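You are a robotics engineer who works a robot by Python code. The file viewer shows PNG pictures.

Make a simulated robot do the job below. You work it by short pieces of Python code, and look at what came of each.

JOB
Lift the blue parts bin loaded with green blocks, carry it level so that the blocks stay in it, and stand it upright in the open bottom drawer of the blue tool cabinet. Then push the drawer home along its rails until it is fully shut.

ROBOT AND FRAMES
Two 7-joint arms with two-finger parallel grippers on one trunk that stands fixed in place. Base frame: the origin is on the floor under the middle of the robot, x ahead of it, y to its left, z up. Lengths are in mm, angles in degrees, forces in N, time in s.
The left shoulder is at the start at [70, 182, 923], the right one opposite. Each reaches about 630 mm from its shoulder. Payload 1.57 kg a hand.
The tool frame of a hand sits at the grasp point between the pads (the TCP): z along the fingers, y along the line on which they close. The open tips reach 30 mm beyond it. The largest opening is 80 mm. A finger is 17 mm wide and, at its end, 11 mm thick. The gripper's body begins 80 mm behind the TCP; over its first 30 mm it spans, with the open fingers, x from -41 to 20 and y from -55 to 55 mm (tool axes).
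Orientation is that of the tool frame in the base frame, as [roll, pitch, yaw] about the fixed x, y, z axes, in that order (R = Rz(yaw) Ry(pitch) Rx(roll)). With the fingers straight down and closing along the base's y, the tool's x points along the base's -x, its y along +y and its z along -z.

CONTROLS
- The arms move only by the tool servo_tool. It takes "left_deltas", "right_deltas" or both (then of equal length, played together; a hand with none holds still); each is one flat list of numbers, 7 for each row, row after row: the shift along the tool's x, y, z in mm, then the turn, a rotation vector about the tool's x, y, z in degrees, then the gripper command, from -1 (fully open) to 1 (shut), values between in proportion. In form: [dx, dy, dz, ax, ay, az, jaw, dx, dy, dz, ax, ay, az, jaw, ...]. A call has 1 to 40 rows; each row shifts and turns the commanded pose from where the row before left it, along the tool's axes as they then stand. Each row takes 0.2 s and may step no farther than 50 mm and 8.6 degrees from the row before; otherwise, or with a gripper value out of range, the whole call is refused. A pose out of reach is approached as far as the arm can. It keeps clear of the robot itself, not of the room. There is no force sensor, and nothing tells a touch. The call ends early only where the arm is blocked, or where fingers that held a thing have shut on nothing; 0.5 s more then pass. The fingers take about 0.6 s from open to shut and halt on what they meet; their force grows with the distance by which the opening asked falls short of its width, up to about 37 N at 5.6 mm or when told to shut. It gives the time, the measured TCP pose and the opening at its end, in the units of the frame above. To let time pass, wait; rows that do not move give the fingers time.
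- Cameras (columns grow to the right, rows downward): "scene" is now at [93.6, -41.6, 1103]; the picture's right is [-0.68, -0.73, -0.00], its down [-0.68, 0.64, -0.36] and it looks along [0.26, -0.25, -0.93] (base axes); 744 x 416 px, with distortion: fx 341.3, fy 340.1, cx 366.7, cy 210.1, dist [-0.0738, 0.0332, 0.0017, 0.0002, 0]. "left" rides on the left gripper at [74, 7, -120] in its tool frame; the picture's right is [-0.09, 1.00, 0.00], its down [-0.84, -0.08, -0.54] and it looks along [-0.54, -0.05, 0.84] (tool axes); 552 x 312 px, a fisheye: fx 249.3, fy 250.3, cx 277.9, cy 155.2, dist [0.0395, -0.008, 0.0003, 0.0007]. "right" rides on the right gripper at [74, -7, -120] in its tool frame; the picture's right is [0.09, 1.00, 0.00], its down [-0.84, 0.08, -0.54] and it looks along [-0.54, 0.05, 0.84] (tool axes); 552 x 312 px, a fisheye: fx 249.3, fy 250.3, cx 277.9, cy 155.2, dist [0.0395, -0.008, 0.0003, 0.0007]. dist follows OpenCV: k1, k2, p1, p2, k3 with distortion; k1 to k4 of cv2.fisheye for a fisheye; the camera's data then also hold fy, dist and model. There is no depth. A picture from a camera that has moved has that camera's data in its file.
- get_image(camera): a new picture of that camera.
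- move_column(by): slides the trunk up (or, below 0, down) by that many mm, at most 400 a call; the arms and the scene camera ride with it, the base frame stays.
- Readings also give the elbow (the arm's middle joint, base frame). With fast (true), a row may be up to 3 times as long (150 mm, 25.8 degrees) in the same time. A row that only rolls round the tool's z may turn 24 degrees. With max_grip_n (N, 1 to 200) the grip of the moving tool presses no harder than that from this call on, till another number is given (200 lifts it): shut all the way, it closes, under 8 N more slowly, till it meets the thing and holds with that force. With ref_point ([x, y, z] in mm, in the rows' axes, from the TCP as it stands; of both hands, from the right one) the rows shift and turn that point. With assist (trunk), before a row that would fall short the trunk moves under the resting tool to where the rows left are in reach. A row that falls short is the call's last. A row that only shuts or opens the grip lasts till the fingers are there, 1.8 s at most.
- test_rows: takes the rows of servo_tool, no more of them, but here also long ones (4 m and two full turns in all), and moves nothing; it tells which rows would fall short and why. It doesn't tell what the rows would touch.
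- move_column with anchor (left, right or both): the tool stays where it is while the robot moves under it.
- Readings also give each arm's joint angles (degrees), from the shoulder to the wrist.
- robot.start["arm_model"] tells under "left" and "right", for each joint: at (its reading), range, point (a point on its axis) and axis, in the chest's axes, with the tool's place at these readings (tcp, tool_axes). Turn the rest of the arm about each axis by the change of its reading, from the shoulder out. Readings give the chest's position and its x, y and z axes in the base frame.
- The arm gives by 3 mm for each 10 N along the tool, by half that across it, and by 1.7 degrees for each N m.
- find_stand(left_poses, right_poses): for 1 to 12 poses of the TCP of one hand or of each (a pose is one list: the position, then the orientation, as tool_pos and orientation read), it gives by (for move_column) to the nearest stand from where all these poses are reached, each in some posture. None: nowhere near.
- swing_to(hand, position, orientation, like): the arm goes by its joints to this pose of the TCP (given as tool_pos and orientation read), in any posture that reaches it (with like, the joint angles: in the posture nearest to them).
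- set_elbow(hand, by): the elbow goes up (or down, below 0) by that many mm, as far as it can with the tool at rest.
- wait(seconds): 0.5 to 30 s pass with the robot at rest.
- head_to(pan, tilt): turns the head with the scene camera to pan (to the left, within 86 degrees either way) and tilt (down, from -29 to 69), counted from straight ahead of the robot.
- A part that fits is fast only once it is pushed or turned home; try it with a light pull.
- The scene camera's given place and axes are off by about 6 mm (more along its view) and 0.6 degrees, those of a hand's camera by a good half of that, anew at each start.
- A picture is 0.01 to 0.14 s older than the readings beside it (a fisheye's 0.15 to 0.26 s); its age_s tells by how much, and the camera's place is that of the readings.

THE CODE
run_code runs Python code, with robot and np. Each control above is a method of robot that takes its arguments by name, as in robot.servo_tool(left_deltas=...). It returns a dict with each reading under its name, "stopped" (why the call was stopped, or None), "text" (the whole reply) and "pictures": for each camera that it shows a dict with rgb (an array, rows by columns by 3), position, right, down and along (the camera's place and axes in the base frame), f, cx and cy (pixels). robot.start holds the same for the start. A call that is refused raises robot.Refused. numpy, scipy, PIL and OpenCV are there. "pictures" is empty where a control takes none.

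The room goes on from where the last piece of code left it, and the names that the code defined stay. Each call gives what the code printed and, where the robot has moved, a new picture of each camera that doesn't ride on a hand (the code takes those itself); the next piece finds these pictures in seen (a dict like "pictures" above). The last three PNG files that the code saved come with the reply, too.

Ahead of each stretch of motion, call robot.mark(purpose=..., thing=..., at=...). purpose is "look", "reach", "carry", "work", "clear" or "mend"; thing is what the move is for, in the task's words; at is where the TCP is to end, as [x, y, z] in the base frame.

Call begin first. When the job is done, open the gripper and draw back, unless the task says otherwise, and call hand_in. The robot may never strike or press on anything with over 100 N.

Request:
begin()

```text
The code runs in /workdir/runs/start0.
t: 0.0
left_tool_pos: [227.3, -6.7, 518.8]
left_orientation: [179.9, -0.1, 179.9]
left_gripper_width: 80.2
left_joint angles: [0.1, -7.3, -45.9, 96.7, -5.1, -101.9, 45.1]
left_elbow: [84.2, 138.2, 710.1]
right_tool_pos: [273.1, -314.5, 553.4]
right_orientation: [180.0, -0.1, -179.9]
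right_gripper_width: 79.9
right_joint angles: [-7.3, 49.8, -4.2, 105.9, 48.1, -90.0, 14.6]
right_elbow: [70.3, -347.5, 779.1]
trunk travel left (down, up): [-561.0, 379.0]
chest position: [1.1, -1.1, 923.2]
chest axes: [[1.0, 0.0, -0.0011], [0.0, 1.0, 0.0017], [0.0011, -0.0017, 1.0]]
head pan, tilt: [-43.2, 68.8]
at 0 s; pictures: scene
```

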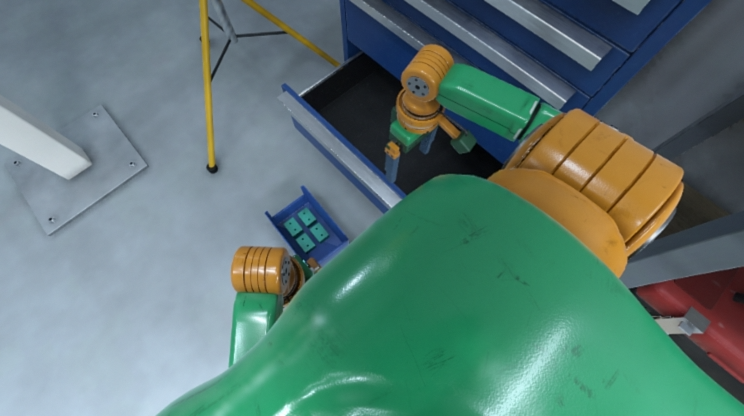

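```python
import cv2, json
from PIL import Image
print({k:v for k,v in robot.start.items() if k not in('pictures','text')})
P={}
for c in ['scene','left','right']:
    r=robot.get_image(camera=c)
    p=r['pictures'][c]; P[c]=p
    print(c,{k:v for k,v in p.items() if k!='rgb'})
    Image.fromarray(p['rgb']).resize((p['rgb'].shape[1]*2,p['rgb'].shape[0]*2),Image.LANCZOS).save(c+'.png')
```

```text
{'stopped': None, 't': 0.0, 'left_tool_pos': [227.3, -6.7, 518.8], 'left_orientation': [179.9, -0.1, 179.9], 'left_gripper_width': 80.2, 'left_joint angles': [0.1, -7.3, -45.9, 96.7, -5.1, -101.9, 45.1], 'left_elbow': [84.2, 138.2, 710.1], 'right_tool_pos': [273.1, -314.5, 553.4], 'right_orientation': [180.0, -0.1, -179.9], 'right_gripper_width': 79.9, 'right_joint angles': [-7.3, 49.8, -4.2, 105.9, 48.1, -90.0, 14.6], 'right_elbow': [70.3, -347.5, 779.1], 'trunk travel left (down, up)': [-561.0, 379.0], 'chest position': [1.1, -1.1, 923.2], 'chest axes': [[1.0, 0.0, -0.0011], [0.0, 1.0, 0.0017], [0.0011, -0.0017, 1.0]], 'head pan, tilt': [-43.2, 68.8], 'arm_model': {'left': {'at': [0.07, -7.3, -45.91, 96.66, -5.12, -101.9, 45.09], 'range': [[-66.0, 170.0], [-23.0, 147.0], [-147.0, 147.0], [2.0, 144.0], [-164.0, 164.0], [-115.0, 115.0], [-172.0, 172.0]], 'point': [[68.9, 131.4, -0.3], [68.9, 183.6, -0.4], [69.1, 175.2, -65.4], [85.0, 139.6, -214.9], [131.5, 90.2, -223.3], [226.1, -4.8, -194.7], [226.2, -4.9, -249.7]], 'axis': [[0.0, -1.0, 0.0017], [1.0, 0.0, 0.0024], [-0.0024, 0.1288, 0.9917], [-0.7184, -0.6901, 0.0879], [-0.6907, 0.6925, -0.2084], [-0.7081, -0.7061, 0.0006], [-0.0012, 0.0021, 1.0]], 'slides': [False, False, False, False, False, False, False], 'tcp': [226.4, -5.2, -404.7], 'tool_axes': [[-1.0, -0.0002, -0.0012], [-0.0001, 1.0, -0.0021], [0.0012, -0.0021, -1.0]]},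 'right': {'at': [-7.28, 49.76, -4.21, 105.85, 48.1, -90.04, 14.62], 'range': [[-66.0, 170.0], [-23.0, 147.0], [-147.0, 147.0], [2.0, 144.0], [-164.0, 164.0], [-115.0, 115.0], [-172.0, 172.0]], 'point': [[68.9, -128.2, 0.1], [68.9, -180.4, 0.2], [63.6, -230.5, -41.7], [73.2, -346.3, -143.5], [139.9, -346.1, -158.4], [272.5, -311.3, -158.3], [272.5, -311.5, -213.3]], 'axis': [[0.0, -1.0, 0.0017], [-0.9921, 0.0002, 0.1256], [-0.0811, -0.7644, -0.6396], [0.1685, -0.643, 0.7471], [0.9672, 0.2542, 0.0006], [0.2542, -0.9672, 0.0042], [0.001, -0.004, -1.0]], 'slides': [False, False, False, False, False, False, False], 'tcp': [272.7, -312.1, -368.3], 'tool_axes': [[-1.0, -0.0018, -0.001], [-0.0018, 1.0, -0.004], [0.001, -0.004, -1.0]]}}}
scene {'position': array([  93.6,  -41.6, 1103. ]), 'right': array([-6.841e-01, -7.294e-01, -5.000e-04]), 'down': array([-0.6803,  0.6382, -0.3605]), 'along': array([ 0.2632, -0.2463, -0.9328]), 'f': 341.3, 'cx': 366.7, 'cy': 210.1, 'fy': 340.1, 'dist': array([-0.0738,  0.0332,  0.0017,  0.0002,  0.    ]), 'model': 'radial', 'age_s': 0.124}
left {'position': array([154.1,  -1. , 638.9]), 'right': array([9.170e-02, 9.958e-01, 5.000e-04]), 'down': array([ 0.8375, -0.0774,  0.5409]), 'along': array([ 0.5386, -0.0492, -0.8411]), 'f': 249.3, 'cx': 277.9, 'cy': 155.2, 'fy': 250.3, 'dist': array([ 0.0395, -0.008 ,  0.0003,  0.0007]), 'model': 'fisheye', 'age_s': 0.193}
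right {'position': array([ 200.5, -321.3,  673.7]), 'right': array([-9.350e-02,  9.956e-01, -1.000e-04]), 'down': array([0.8386, 0.0788, 0.539 ]), 'along': array([ 0.5366,  0.0504, -0.8423]), 'f': 249.3, 'cx': 277.9, 'cy': 155.2, 'fy': 250.3, 'dist': array([ 0.0395, -0.008 ,  0.0003,  0.0007]), 'model': 'fisheye', 'age_s': 0.193}
at 0 s; pictures: scene.png, left.png, right.png
```

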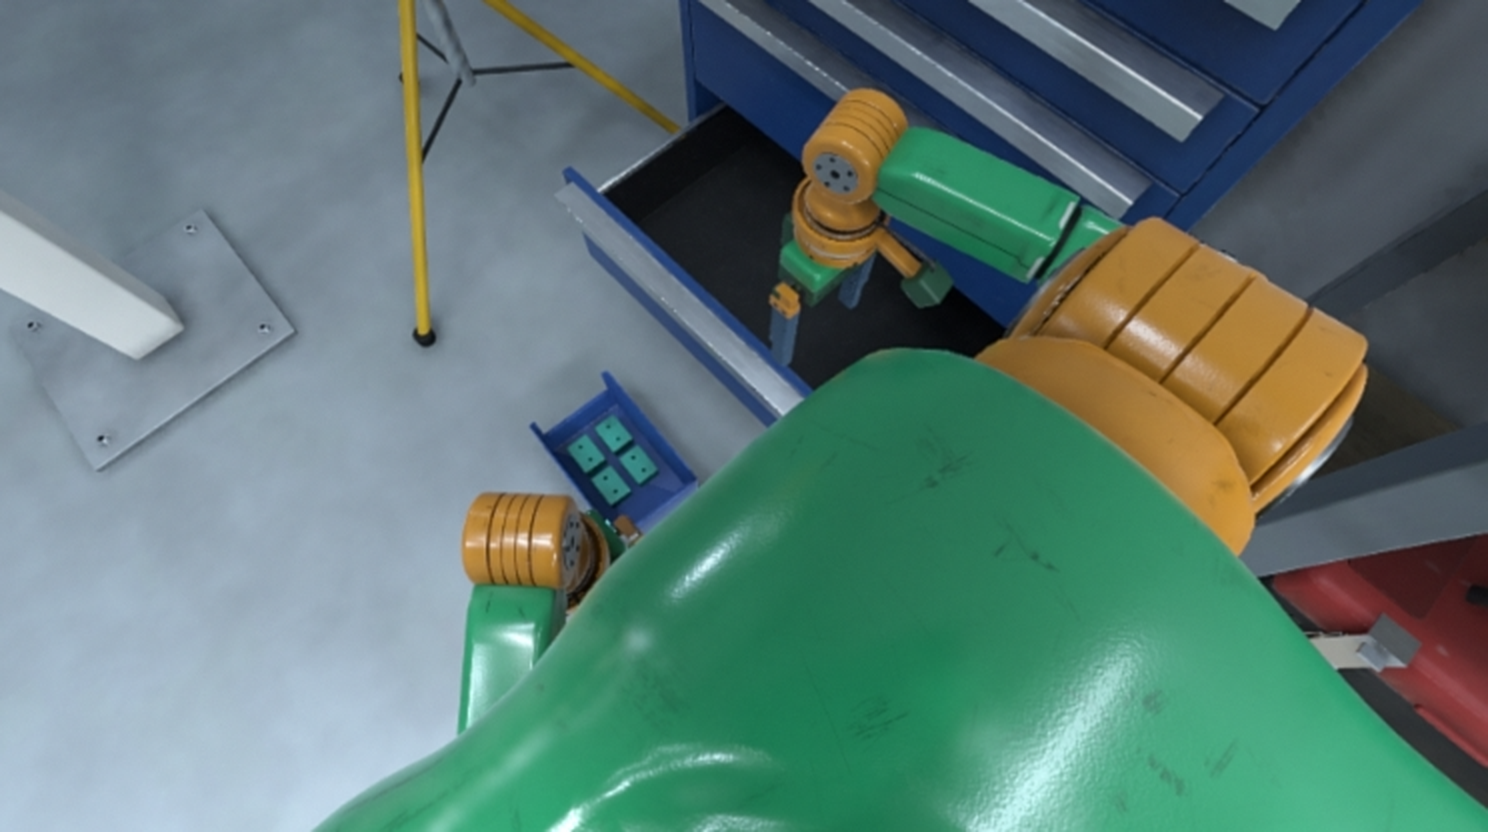

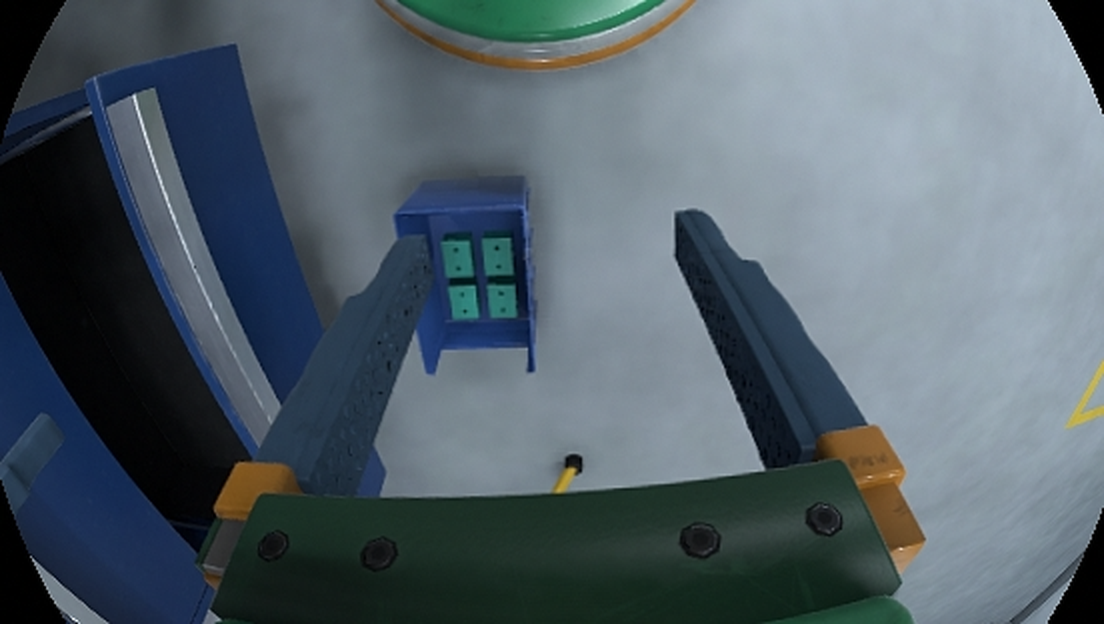

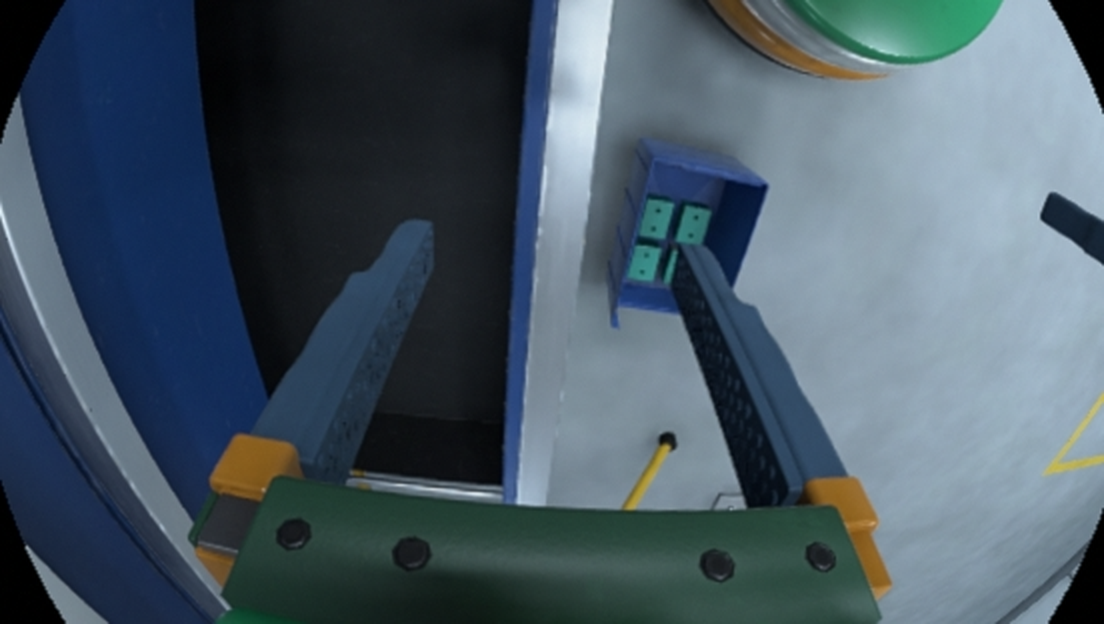

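```python
from scipy.spatial.transform import Rotation as Rot
from PIL import ImageDraw
def Kmat(p): return np.array([[p['f'],0,p['cx']],[0,p.get('fy',p['f']),p['cy']],[0,0,1.]])
def Rc(p): return np.array([p['right'],p['down'],p['along']]).T
def ray(p,uv):
    a=np.array(uv,float).reshape(1,1,2)
    if p['model']=='fisheye': n=cv2.fisheye.undistortPoints(a,Kmat(p),np.array(p['dist'],float))
    else: n=cv2.undistortPoints(a,Kmat(p),np.array(p['dist'],float))
    d=Rc(p)@np.array([n[0,0,0],n[0,0,1],1]); return np.array(p['position'],float),d/np.linalg.norm(d)
def proj(p,X):
    X=np.array(X,float).reshape(-1,3); c=(X-p['position'])@Rc(p)
    if p['model']=='fisheye':
        r=np.hypot(c[:,0],c[:,1]); th=np.arctan2(r,c[:,2]); k=p['dist']
        td=th*(1+k[0]*th**2+k[1]*th**4+k[2]*th**6+k[3]*th**8)
        return np.c_[p['cx']+p['f']*td*c[:,0]/r,p['cy']+p['fy']*td*c[:,1]/r]
    u,_=cv2.projectPoints(c.reshape(-1,1,3),np.zeros(3),np.zeros(3),Kmat(p),np.array(p['dist'],float)); return u.reshape(-1,2)
def onz(p,uv,z):
    o,d=ray(p,uv); return o+d*(z-o[2])/d[2]
def tri(*obs):
    A=np.zeros((3,3));b=np.zeros(3);rs=[ray(p,uv) for p,uv in obs]
    for o,d in rs:
        M=np.eye(3)-np.outer(d,d);A+=M;b+=M@o
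    X=np.linalg.solve(A,b)
    return X.round(1),[round(float(np.linalg.norm(np.cross(X-o,d))),1) for o,d in rs]
def crop(p,box,s,name,gain=1,pts=None,gamma=1,lines=None):
    im=(255*np.clip(p['rgb']/255.*gain,0,1)**gamma).astype(np.uint8)
    im=Image.fromarray(im).crop(box).resize(((box[2]-box[0])*s,(box[3]-box[1])*s),Image.BICUBIC)
    d=ImageDraw.Draw(im)
    st=10 if s>=5 else 20 if s>=3 else 50
    for x in range((box[0]//st+1)*st,box[2],st):
        X=(x-box[0]+.5)*s; d.line([X,0,X,8],fill='yellow'); d.text((X+2,8),str(x),fill='yellow')
    for y in range((box[1]//st+1)*st,box[3],st):
        Y=(y-box[1]+.5)*s; d.line([0,Y,8,Y],fill='yellow'); d.text((10,Y-5),str(y),fill='yellow')
    if pts is not None:
        for u,v in pts:
            X=(u-box[0]+.5)*s;Y=(v-box[1]+.5)*s; d.ellipse([X-2,Y-2,X+2,Y+2],outline='red')
    if lines is not None:
        for a,b in lines:
            uv=proj(p,np.linspace(a,b,20)); q=[((u-box[0]+.5)*s,(v-box[1]+.5)*s) for u,v in uv]; d.line(q,fill='red')
    im.save(name)
crop(P['scene'],(250,170,370,280),9,'a.png',1.3)
crop(P['left'],(180,80,290,200),9,'b.png',1.3)
crop(P['right'],(290,60,400,180),9,'c.png',1.3)
```

```text
at 0 s; pictures: a.png, b.png, c.png
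```

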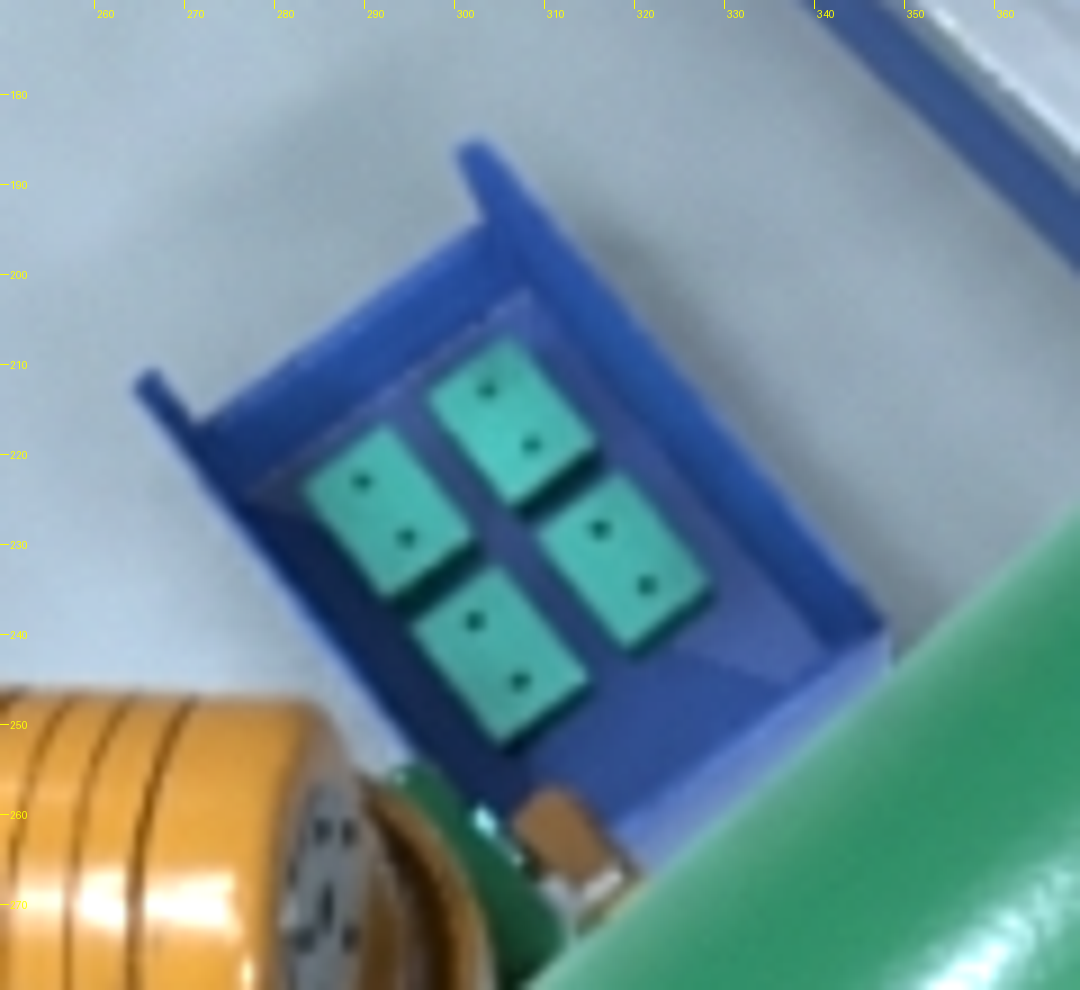

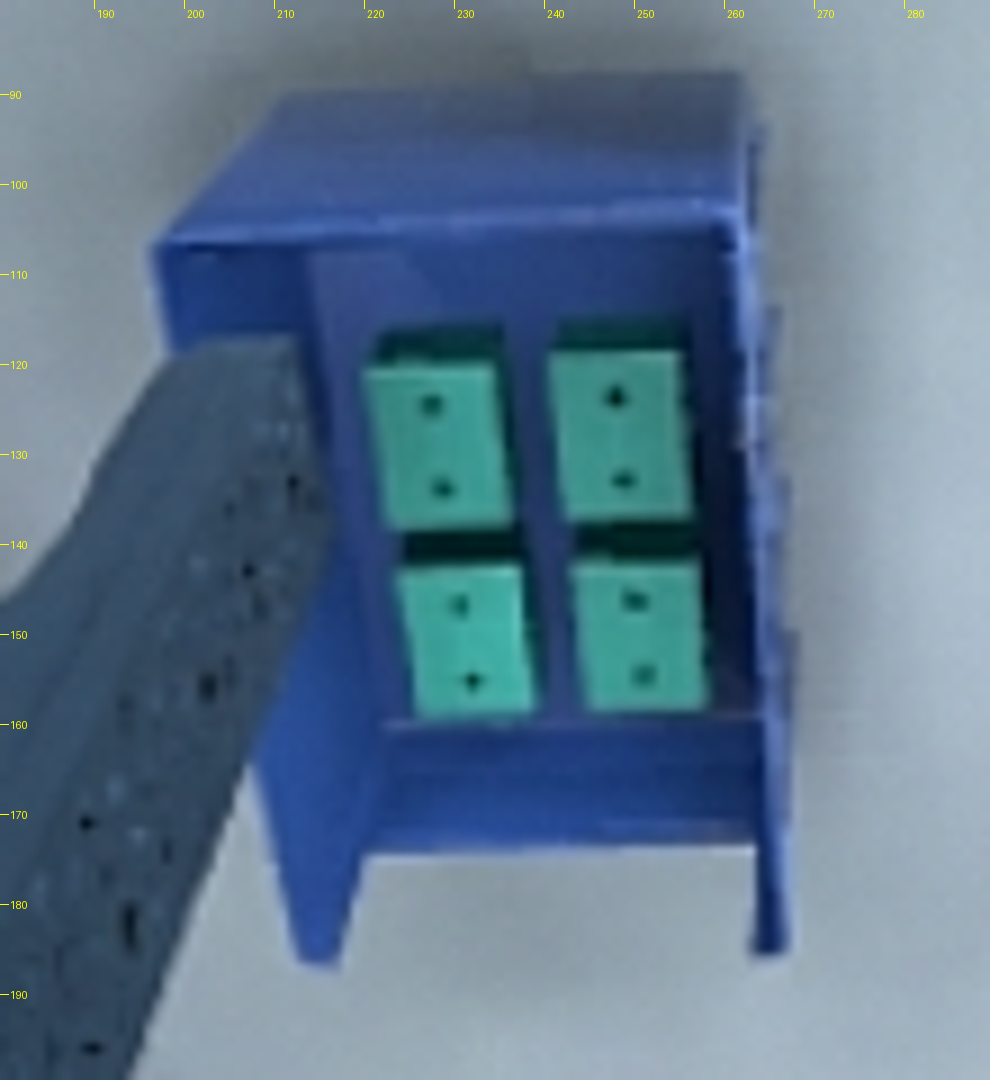

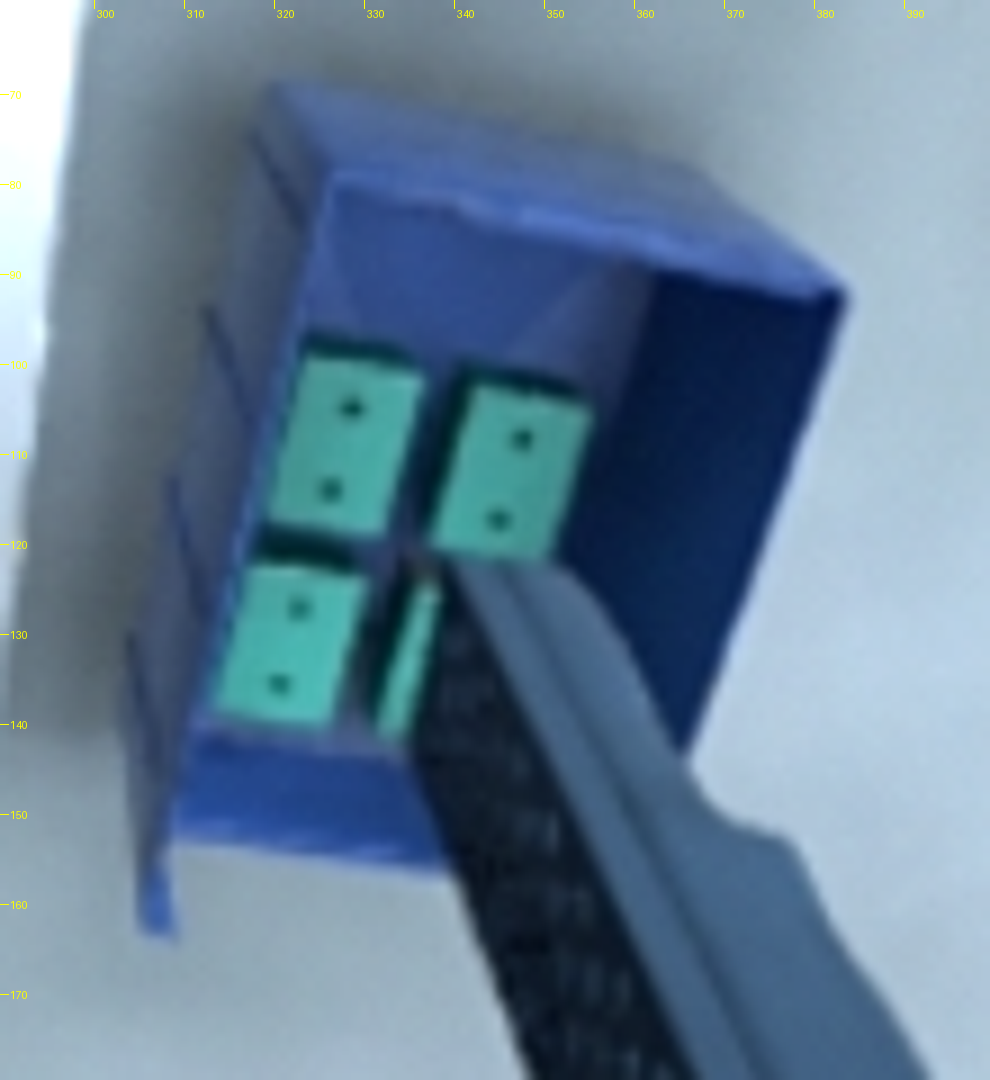

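```python
S,L,Rr=P['scene'],P['left'],P['right']
s=lambda X,Y:(S,(250+X/9-.5,170+Y/9-.5))
l=lambda X,Y:(L,(180+X/9-.5,80+Y/9-.5))
r_=lambda X,Y:(Rr,(290+X/9-.5,60+Y/9-.5))
print('hole near right 1',tri(s(647,584),l(432,405),r_(351,407)))
print('hole near right 2',tri(s(600,528),l(444,488),r_(330,489)))
print('hole far right 1',tri(s(531,444),l(460,605),r_(299,608)))
print('hole far right 2',tri(s(487,389),l(473,681),r_(279,684)))
print('hole near left 1',tri(s(519,681),l(616,397),r_(522,438)))
print('hole near left 2',tri(s(474,621),l(624,480),r_(498,520)))
print('near right top',tri(s(889,630),l(153,243),r_(331,176)))
print('near left top',tri(l(745,207),r_(848,291)))
print('near right bottom',tri(l(283,93),r_(275,82)),onz(*l(283,93),0),onz(*r_(275,82),0))
print('near left bottom',tri(l(742,73),r_(690,163)),onz(*l(742,73),0))
print('far right top',tri(s(470,143),l(316,966),r_(156,936)))
print('far left top',tri(s(145,376),l(770,952)))
print('far low lip right',tri(s(484,224),l(364,855),r_(172,840)))
print('far low lip left',tri(s(197,424),l(756,845)))
crop(S,(260,0,540,230),4,'a.png',1.3,gamma=.7)
crop(L,(0,0,220,312),4,'b.png',1.3,gamma=.7)
crop(Rr,(0,0,330,312),4,'c.png',1.3,gamma=.7)
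```

```text
hole near right 1 (array([ 430.6, -159.9,   37.8]), [4.0, 3.2, 0.9])
hole near right 2 (array([ 458.6, -161.4,   37.5]), [4.2, 3.2, 1.2])
hole far right 1 (array([ 500.5, -164. ,   37.4]), [4.7, 3.7, 1.4])
hole far right 2 (array([ 528.8, -165.6,   36.9]), [4.3, 3.3, 1.7])
hole near left 1 (array([ 434.7, -103.5,   36.1]), [4.7, 3.9, 0.9])
hole near left 2 (array([ 463. , -105.5,   36. ]), [4.5, 3.9, 0.8])
near right top (array([ 336.1, -198.4,  129.1]), [3.8, 2.9, 1.1])
near left top (array([346.1, -52.5, 124. ]), [1.5, 1.5])
near right bottom (array([ 336.6, -195.5,   12.4]), [2.0, 2.0]) [ 338.07563966 -199.50935566    0.        ] [ 341.16731513 -192.72021108    0.        ]
near left bottom (array([345.4, -60.1,   9.6]), [0.0, 0.0]) [348.35029348 -61.00082928   0.        ]
far right top (array([ 568.1, -209.2,  128.2]), [3.4, 2.8, 1.1])
far left top (array([584.3, -72.6, 115. ]), [3.0, 3.0])
far low lip right (array([ 561.3, -200.5,   83.2]), [3.9, 3.4, 0.5])
far low lip left (array([578.9, -77.5,  68.4]), [4.0, 4.0])
at 0 s; pictures: a.png, b.png, c.png
```

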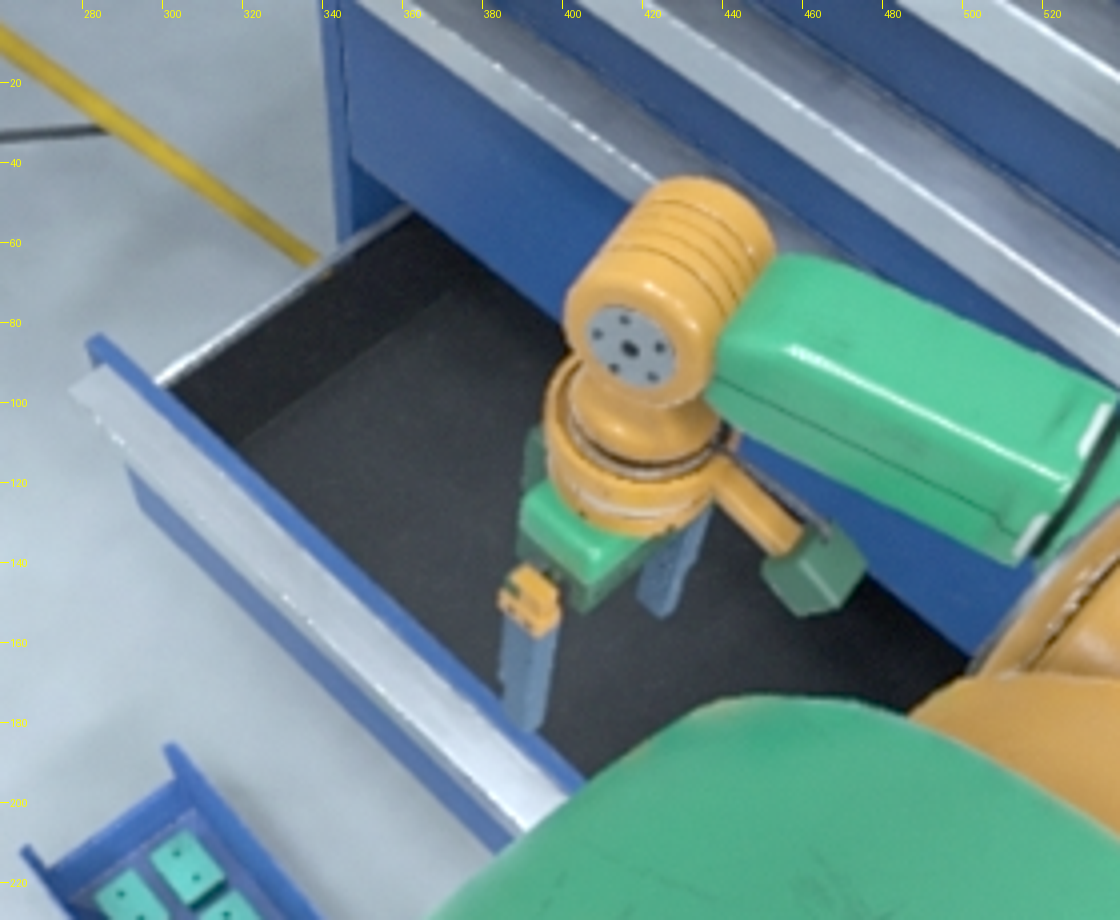

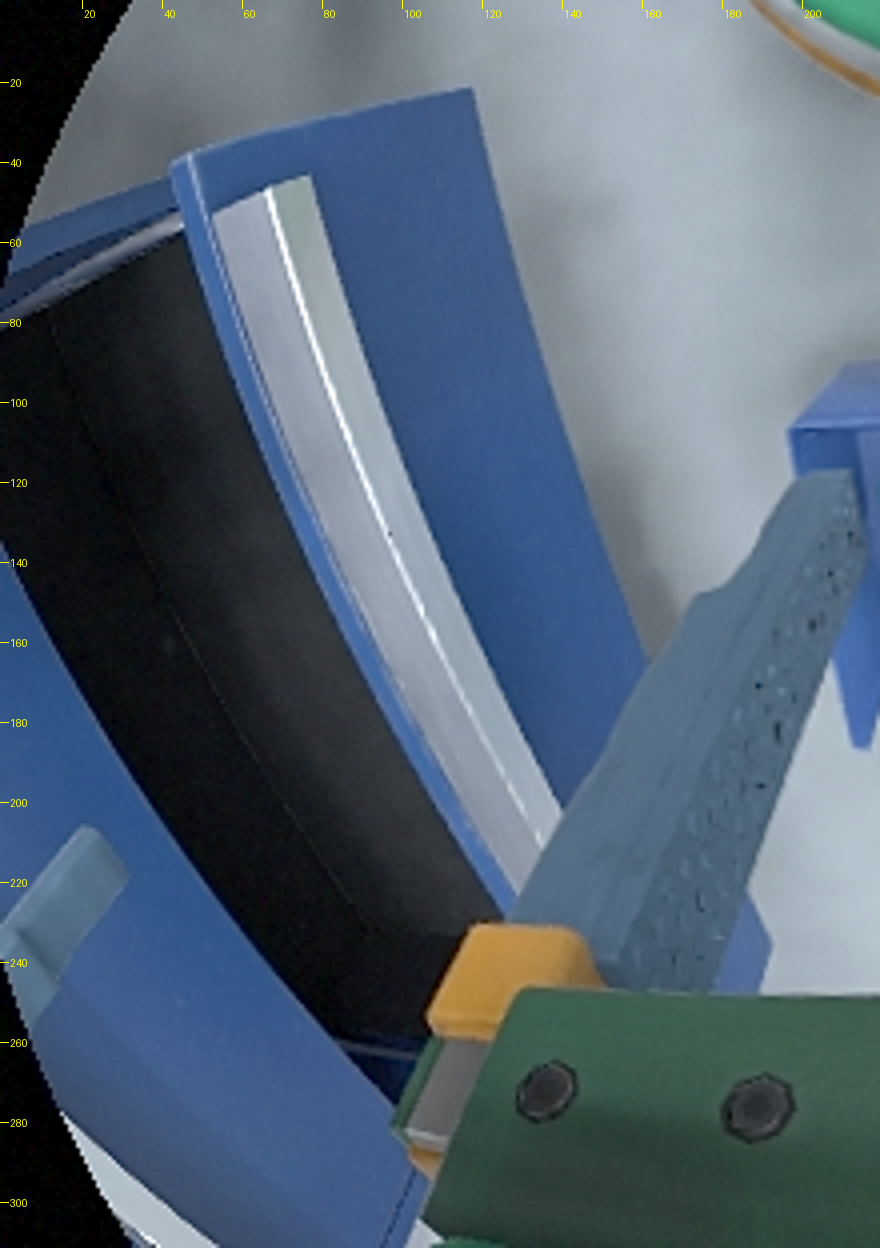

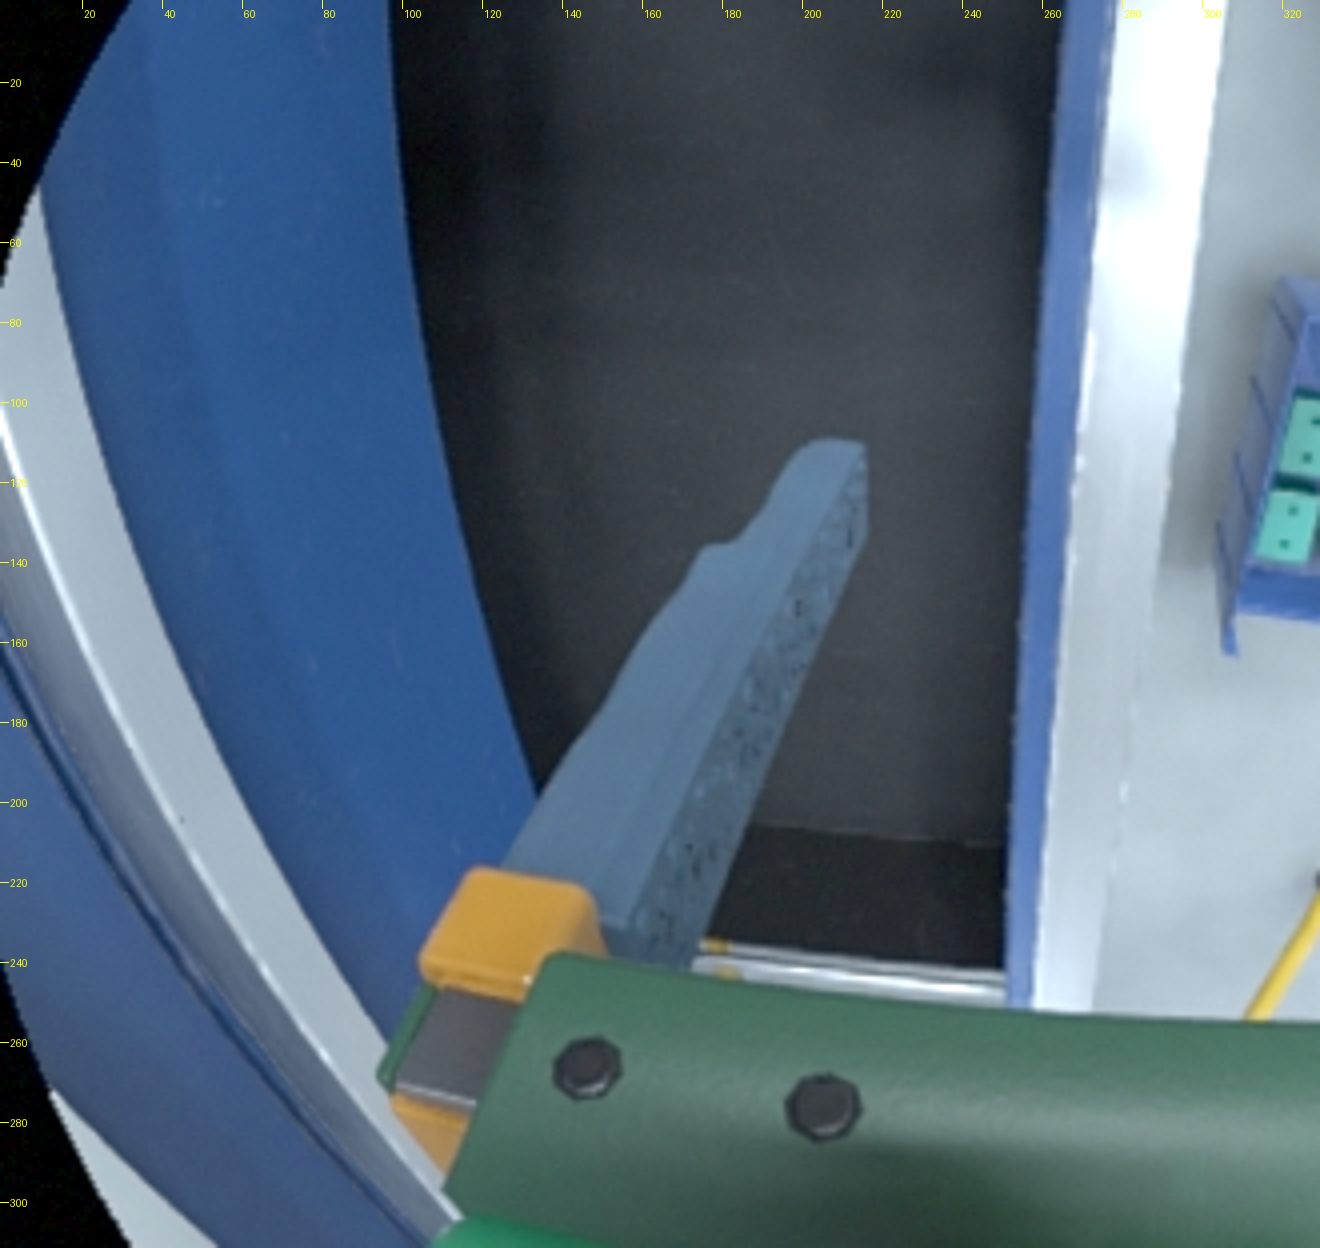

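```python
from scipy.optimize import least_squares
s4=lambda X,Y:(S,(260+X/4-.5,Y/4-.5))
l4=lambda X,Y:(L,(X/4-.5,Y/4-.5))
r4=lambda X,Y:(Rr,(X/4-.5,Y/4-.5))
def hline(obs,x0=(-300,300,0)):
    rs=[ray(*o) for o in obs]
    def f(q):
        p=np.array([400,q[0],q[1]]);d=np.array([np.cos(q[2]),np.sin(q[2]),0])
        out=[]
        for o,e in rs:
            n=np.cross(d,e);n/=np.linalg.norm(n);out.append((p-o)@n)
        return out
    r=least_squares(f,x0); return round(r.x[0],1),round(r.x[1],1),round(np.degrees(r.x[2]),2),np.round(r.fun,1)
print('front top inner',hline([s4(101,335),s4(585,778),l4(171,163),l4(185,235),l4(505,920),r4(1062,10),r4(1042,300),r4(1020,600),r4(1005,960)]))
print('2nd drawer bottom',hline([s4(352,162),s4(560,328),s4(970,672),l4(0,542),l4(335,1040),l4(395,1110),r4(388,10),r4(405,200),r4(538,795)]))
print('handle outer top',hline([s4(70,392),s4(520,835),l4(268,190),l4(388,533),l4(543,845),r4(1225,10),r4(1183,380),r4(1124,790),r4(1095,1010)]))
print('front bottom',hline([s4(140,512),s4(495,855),l4(472,88),l4(648,662),l4(772,942)]))
print('2nd handle top outer',hline([s4(495,66),s4(645,183),l4(65,1115),l4(150,1242),r4(3,420),r4(130,745),r4(455,1215)]))
```

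```text
front top inner (np.float64(-336.9), np.float64(355.0), np.float64(0.16), array([-2.6, -1.5, -1.4,  0.9,  2.2,  0.1, -0.5,  1.2,  1.8]))
2nd drawer bottom (np.float64(-559.9), np.float64(368.8), np.float64(-0.25), array([-0. ,  0. , -3.3,  0.7, -1.8,  0.6,  2.2,  1.2,  0.2]))
handle outer top (np.float64(-288.0), np.float64(353.2), np.float64(-0.09), array([-0.8, -5.5,  1.6,  1. ,  0.6,  1.5,  0.1,  1.5,  0.6]))
front bottom (np.float64(-315.7), np.float64(170.4), np.float64(0.13), array([-0.4,  0.4, -0.4,  0.1,  0.2]))
2nd handle top outer (np.float64(-543.2), np.float64(549.6), np.float64(-0.02), array([  0.8,  -2.3, -13.1,  10.3,   1.3,   2.1,   0.8]))
at 0 s; pictures: none, as the robot has not moved
```

```python
def yline(obs,x0=(700,200)):
    rs=[ray(*o) for o in obs]
    def f(q):
        p=np.array([q[0],-400,q[1]]);d=np.array([0,1.,0]);out=[]
        for o,e in rs:
            n=np.cross(d,e);n/=np.linalg.norm(n);out.append((p-o)@n)
        return out
    r=least_squares(f,x0); return r.x.round(1),np.round(r.fun,1)
def ony(p,uv,y):
    o,d=ray(p,uv); return (o+d*(y-o[1])/d[1]).round(1)
print('far floor line',yline([s4(243,443),s4(450,295),r4(750,823),r4(1003,845),l4(378,933),l4(470,936)]))
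print('far wall top',yline([s4(168,384),s4(415,210),r4(705,955),r4(1003,972),l4(345,1043),l4(415,1055)]))
print('front far top corner',onz(*s4(101,335),357),onz(*s4(88,345),357))
print('front near top corner',onz(*l4(171,163),357),onz(*l4(191,153),357))
print('front near bottom',ony(*l4(472,88),-318))
print('handle near',ony(*l4(268,189),-288),ony(*l4(310,175),-288),ony(*l4(213,215),-318))
print('base edge',onz(L,(270,35),0),onz(L,(270,35),50),onz(L,(270,20),100))
print('ribs right wall',[onz(*r_(*q),3).round() for q in [(250,135),(207,305),(170,478),(130,635)]])
print('ribs left wall',[onz(*l(*q),3).round() for q in [(760,128),(772,305),(785,475),(793,632)]])
def ori(yaw,tilt,roll=0):
    # fingers down, closing along y; tilt>0 leans the fingertips ahead
    return (Rot.from_euler('z',yaw,degrees=True)*Rot.from_euler('x',roll,degrees=True)*Rot.from_euler('y',-tilt,degrees=True)*Rot.from_euler('xyz',[180,0,180],degrees=True))
def pose(p,R): return list(map(float,p))+list(map(float,R.as_euler('xyz',degrees=True)))
for t in [0,10,15,20,25]:
    print(t,robot.find_stand(right_poses=[pose([465,-60,90],ori(-3.5,t))])['text'])
```

```text
far floor line (array([721.8, 170.8]), array([ 2. ,  0.4, -2.9, -4.9,  4.6,  0.9]))
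far wall top (array([716.7, 296.7]), array([  1.5,   2.5,  -1.5, -11.8,   4.5,   5. ]))
front far top corner [ 738.1900427  -332.43883144  357.        ] [ 737.41988708 -320.41889245  357.        ]
front near top corner [ 111.13823961 -333.2748098   357.        ] [ 111.37987436 -320.68141447  357.        ]
front near bottom [ 112.4 -318.   167.3]
handle near [ 135.5 -288.   354.9] [ 135.4 -288.   331.6] [ 136.  -318.   356.9]
base edge [213.08249526 -25.62208986   0.        ] [208.46655417 -23.69517721  50.        ] [172.43154179 -18.61441706 100.        ]
ribs right wall [array([ 358., -198.,    3.]), array([ 414., -203.,    3.]), array([ 473., -206.,    3.]), array([ 531., -211.,    3.])]
ribs left wall [array([365., -57.,   3.]), array([422., -60.,   3.]), array([481., -63.,   3.]), array([539., -67.,   3.])]
0 by: None
10 by: -500.0
15 by: -500.0
20 by: -500.0
25 by: -500.0
at 0 s; pictures: scene
```

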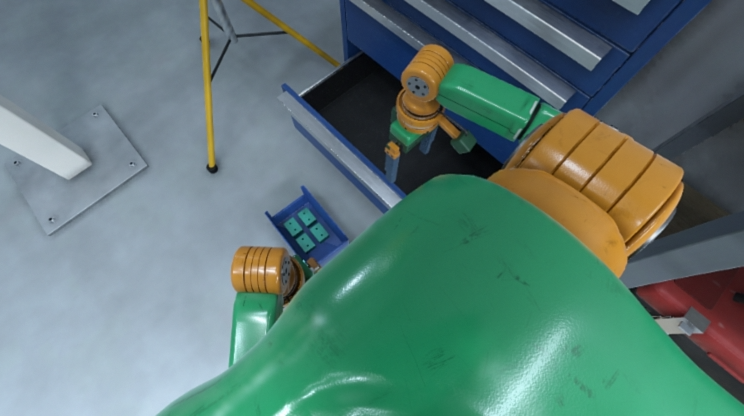

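```python
from scipy.spatial.transform import Slerp
from scipy.interpolate import CubicSpline, PchipInterpolator
def state():
    r=robot.get_image(camera='scene'); return r
def cur(r,h): return np.array(r[h+'_tool_pos'],float),Rot.from_euler('xyz',r[h+'_orientation'],degrees=True)
def jaw(w): return float(np.clip(1-2*w/80.,-1,1))
def ease(n):
    t=np.arange(1,n+1)/n; return 0.5-0.5*np.cos(np.pi*t)
def rows_from(p0,R0,ps,Rs,js):
    out=[];p,R=p0,R0
    for q,Q,j in zip(ps,Rs,js):
        out+=list(R.inv().apply(q-p))+list((R.inv()*Q).as_rotvec(degrees=True))+[j];p,R=q,Q
    return [float(x) for x in out]
def bez(pts,s):
    pts=[np.array(p,float) for p in pts]
    while len(pts)>1: pts=[(1-s)*a+s*b for a,b in zip(pts[:-1],pts[1:])]
    return pts[0]
def path(p0,R0,ctrl,R1,n,j0,j1):
    e=ease(n); sl=Slerp([0,1],Rot.concatenate([R0,R1]))
    return rows_from(p0,R0,[bez([p0]+ctrl,x) for x in e],[sl(min(x,1)) for x in e],[j0+(j1-j0)*x for x in e])
def show(r):
    print({k:v for k,v in r.items() if k not in('pictures','text','arm_model')})
st=robot.start
pl,Rl=cur(st,'left');pr,Rr0=cur(st,'right')
rowsL=path(pl,Rl,[[330,160,665]],ori(-45,22),12,-1,-1)
rowsR=path(pr,Rr0,[[425,-57,680]],ori(-3.5,15),12,-1,jaw(44))
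t=robot.test_rows(left_deltas=rowsL,right_deltas=rowsR);print(t['text']);show(t)
show(state())
```

```text
every row is in reach
{'stopped': None, 'every row is in reach': ''}
{'stopped': None, 'taken': ''}
at 0 s; pictures: scene
```

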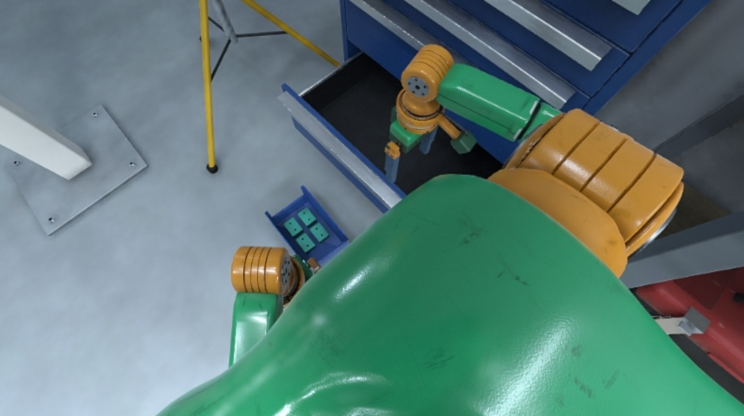

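```python
for tilt in [12,15,18]:
  G=ori(-3.5,tilt)
  rR=path(pr,Rr0,[[425,-57,680]],G,12,-1,jaw(44))
  for drop in [400,430,460,490]:
    ex=rows_from(np.array([425,-57,680.]),G,[np.array([460,-59,90.+drop])],[G],[0])
    t=robot.test_rows(left_deltas=rowsL+[0,0,0,0,0,0,-1],right_deltas=rR+ex);print(tilt,drop,t['text'])
G=ori(-3.5,15);G2=ori(0,15)
for sh in [600,650,700,730]:
    dz=923-sh
    ex=rows_from(np.array([425,-57,680.]),G,[np.array(x,float) for x in [[460,-59,550],[440,-120,480+dz],[390,-380,480+dz],[390,-395,270+dz]]],[G,G,G2,G2],[0]*4)
    t=robot.test_rows(left_deltas=rowsL+[0,0,0,0,0,0,-1]*4,right_deltas=rowsR+ex);print(sh,t['text'])
```

```text
12 400 right hand would fall short: row 13 (row 13: the arm is stretched; short by 15.0 mm and 0.0 degrees; the last pose is in reach with the trunk moved by -100.0 mm; with assist the robot looks for a place from which the rows are in reach)
12 430 every row is in reach
12 460 every row is in reach
12 490 every row is in reach
15 400 right hand would fall short: row 13 (row 13: the arm is stretched; short by 5.0 mm and 0.0 degrees; the last pose is in reach with the trunk moved by -100.0 mm; with assist the robot looks for a place from which the rows are in reach)
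15 430 every row is in reach
15 460 every row is in reach
15 490 every row is in reach
18 400 every row is in reach
18 430 every row is in reach
18 460 every row is in reach
18 490 every row is in reach
600 every row is in reach
650 every row is in reach
700 every row is in reach
730 right hand would fall short: row 16 (row 16: the arm is stretched; short by 6.0 mm and 0.0 degrees; the last pose is in reach with the trunk moved by -100.0 mm; with assist the robot looks for a place from which the rows are in reach)
at 0 s; pictures: scene
```

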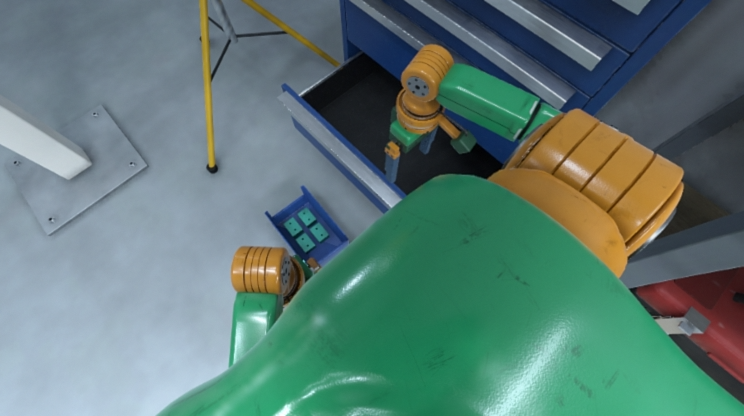

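```python
G=ori(-3.5,15)
rowsL=path(pl,Rl,[[330,160,650]],ori(-45,22),11,-1,-1)
rowsR=path(pr,Rr0,[[428,-57,655]],G,11,-1,jaw(44))
robot.mark(purpose='reach',thing='blue parts bin',at=[428,-57,210])
r=robot.servo_tool(left_deltas=rowsL,right_deltas=rowsR);show(r)
H=[dict(P,st=robot.start)]
def snap(r):
    d={c:robot.get_image(camera=c)['pictures'][c] for c in ['scene','left','right']};d['st']=r;H.append(d)
    for c in ['scene','left','right']:
        p=d[c];Image.fromarray(p['rgb']).resize((p['rgb'].shape[1]*2,p['rgb'].shape[0]*2),Image.LANCZOS).save(c+'.png')
    return d
d=snap(r)
```

```text
{'stopped': None, 't': 3.3, 'left_tool_pos': [329.7, 159.6, 649.3], 'left_orientation': [-179.9, 22.1, 135.2], 'left_gripper_width': 80.2, 'left_joint angles': [8.7, 37.3, -12.0, 129.4, 49.3, -99.1, -7.0], 'left_elbow': [118.0, 311.1, 752.2], 'right_tool_pos': [428.0, -55.2, 656.4], 'right_orientation': [-179.8, 15.0, 176.7], 'right_gripper_width': 44.1, 'right_joint angles': [45.2, 3.8, -41.3, 87.3, 22.3, -108.0, 46.3], 'right_elbow': [235.6, -181.9, 780.0], "left joints allow a turn about the tool's z of": [180.0, -190.0], "right joints allow a turn about the tool's z of": [110.0, -250.0], 'trunk travel left (down, up)': [-561.0, 379.0], 'chest position': [2.6, 1.2, 923.5], 'chest axes': [[1.0, 0.0, -0.0023], [0.0, 1.0, -0.0008], [0.0023, 0.0008, 1.0]], 'head pan, tilt': [-43.2, 68.8]}
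at 3 s; pictures: scene, scene.png, left.png, right.png
```

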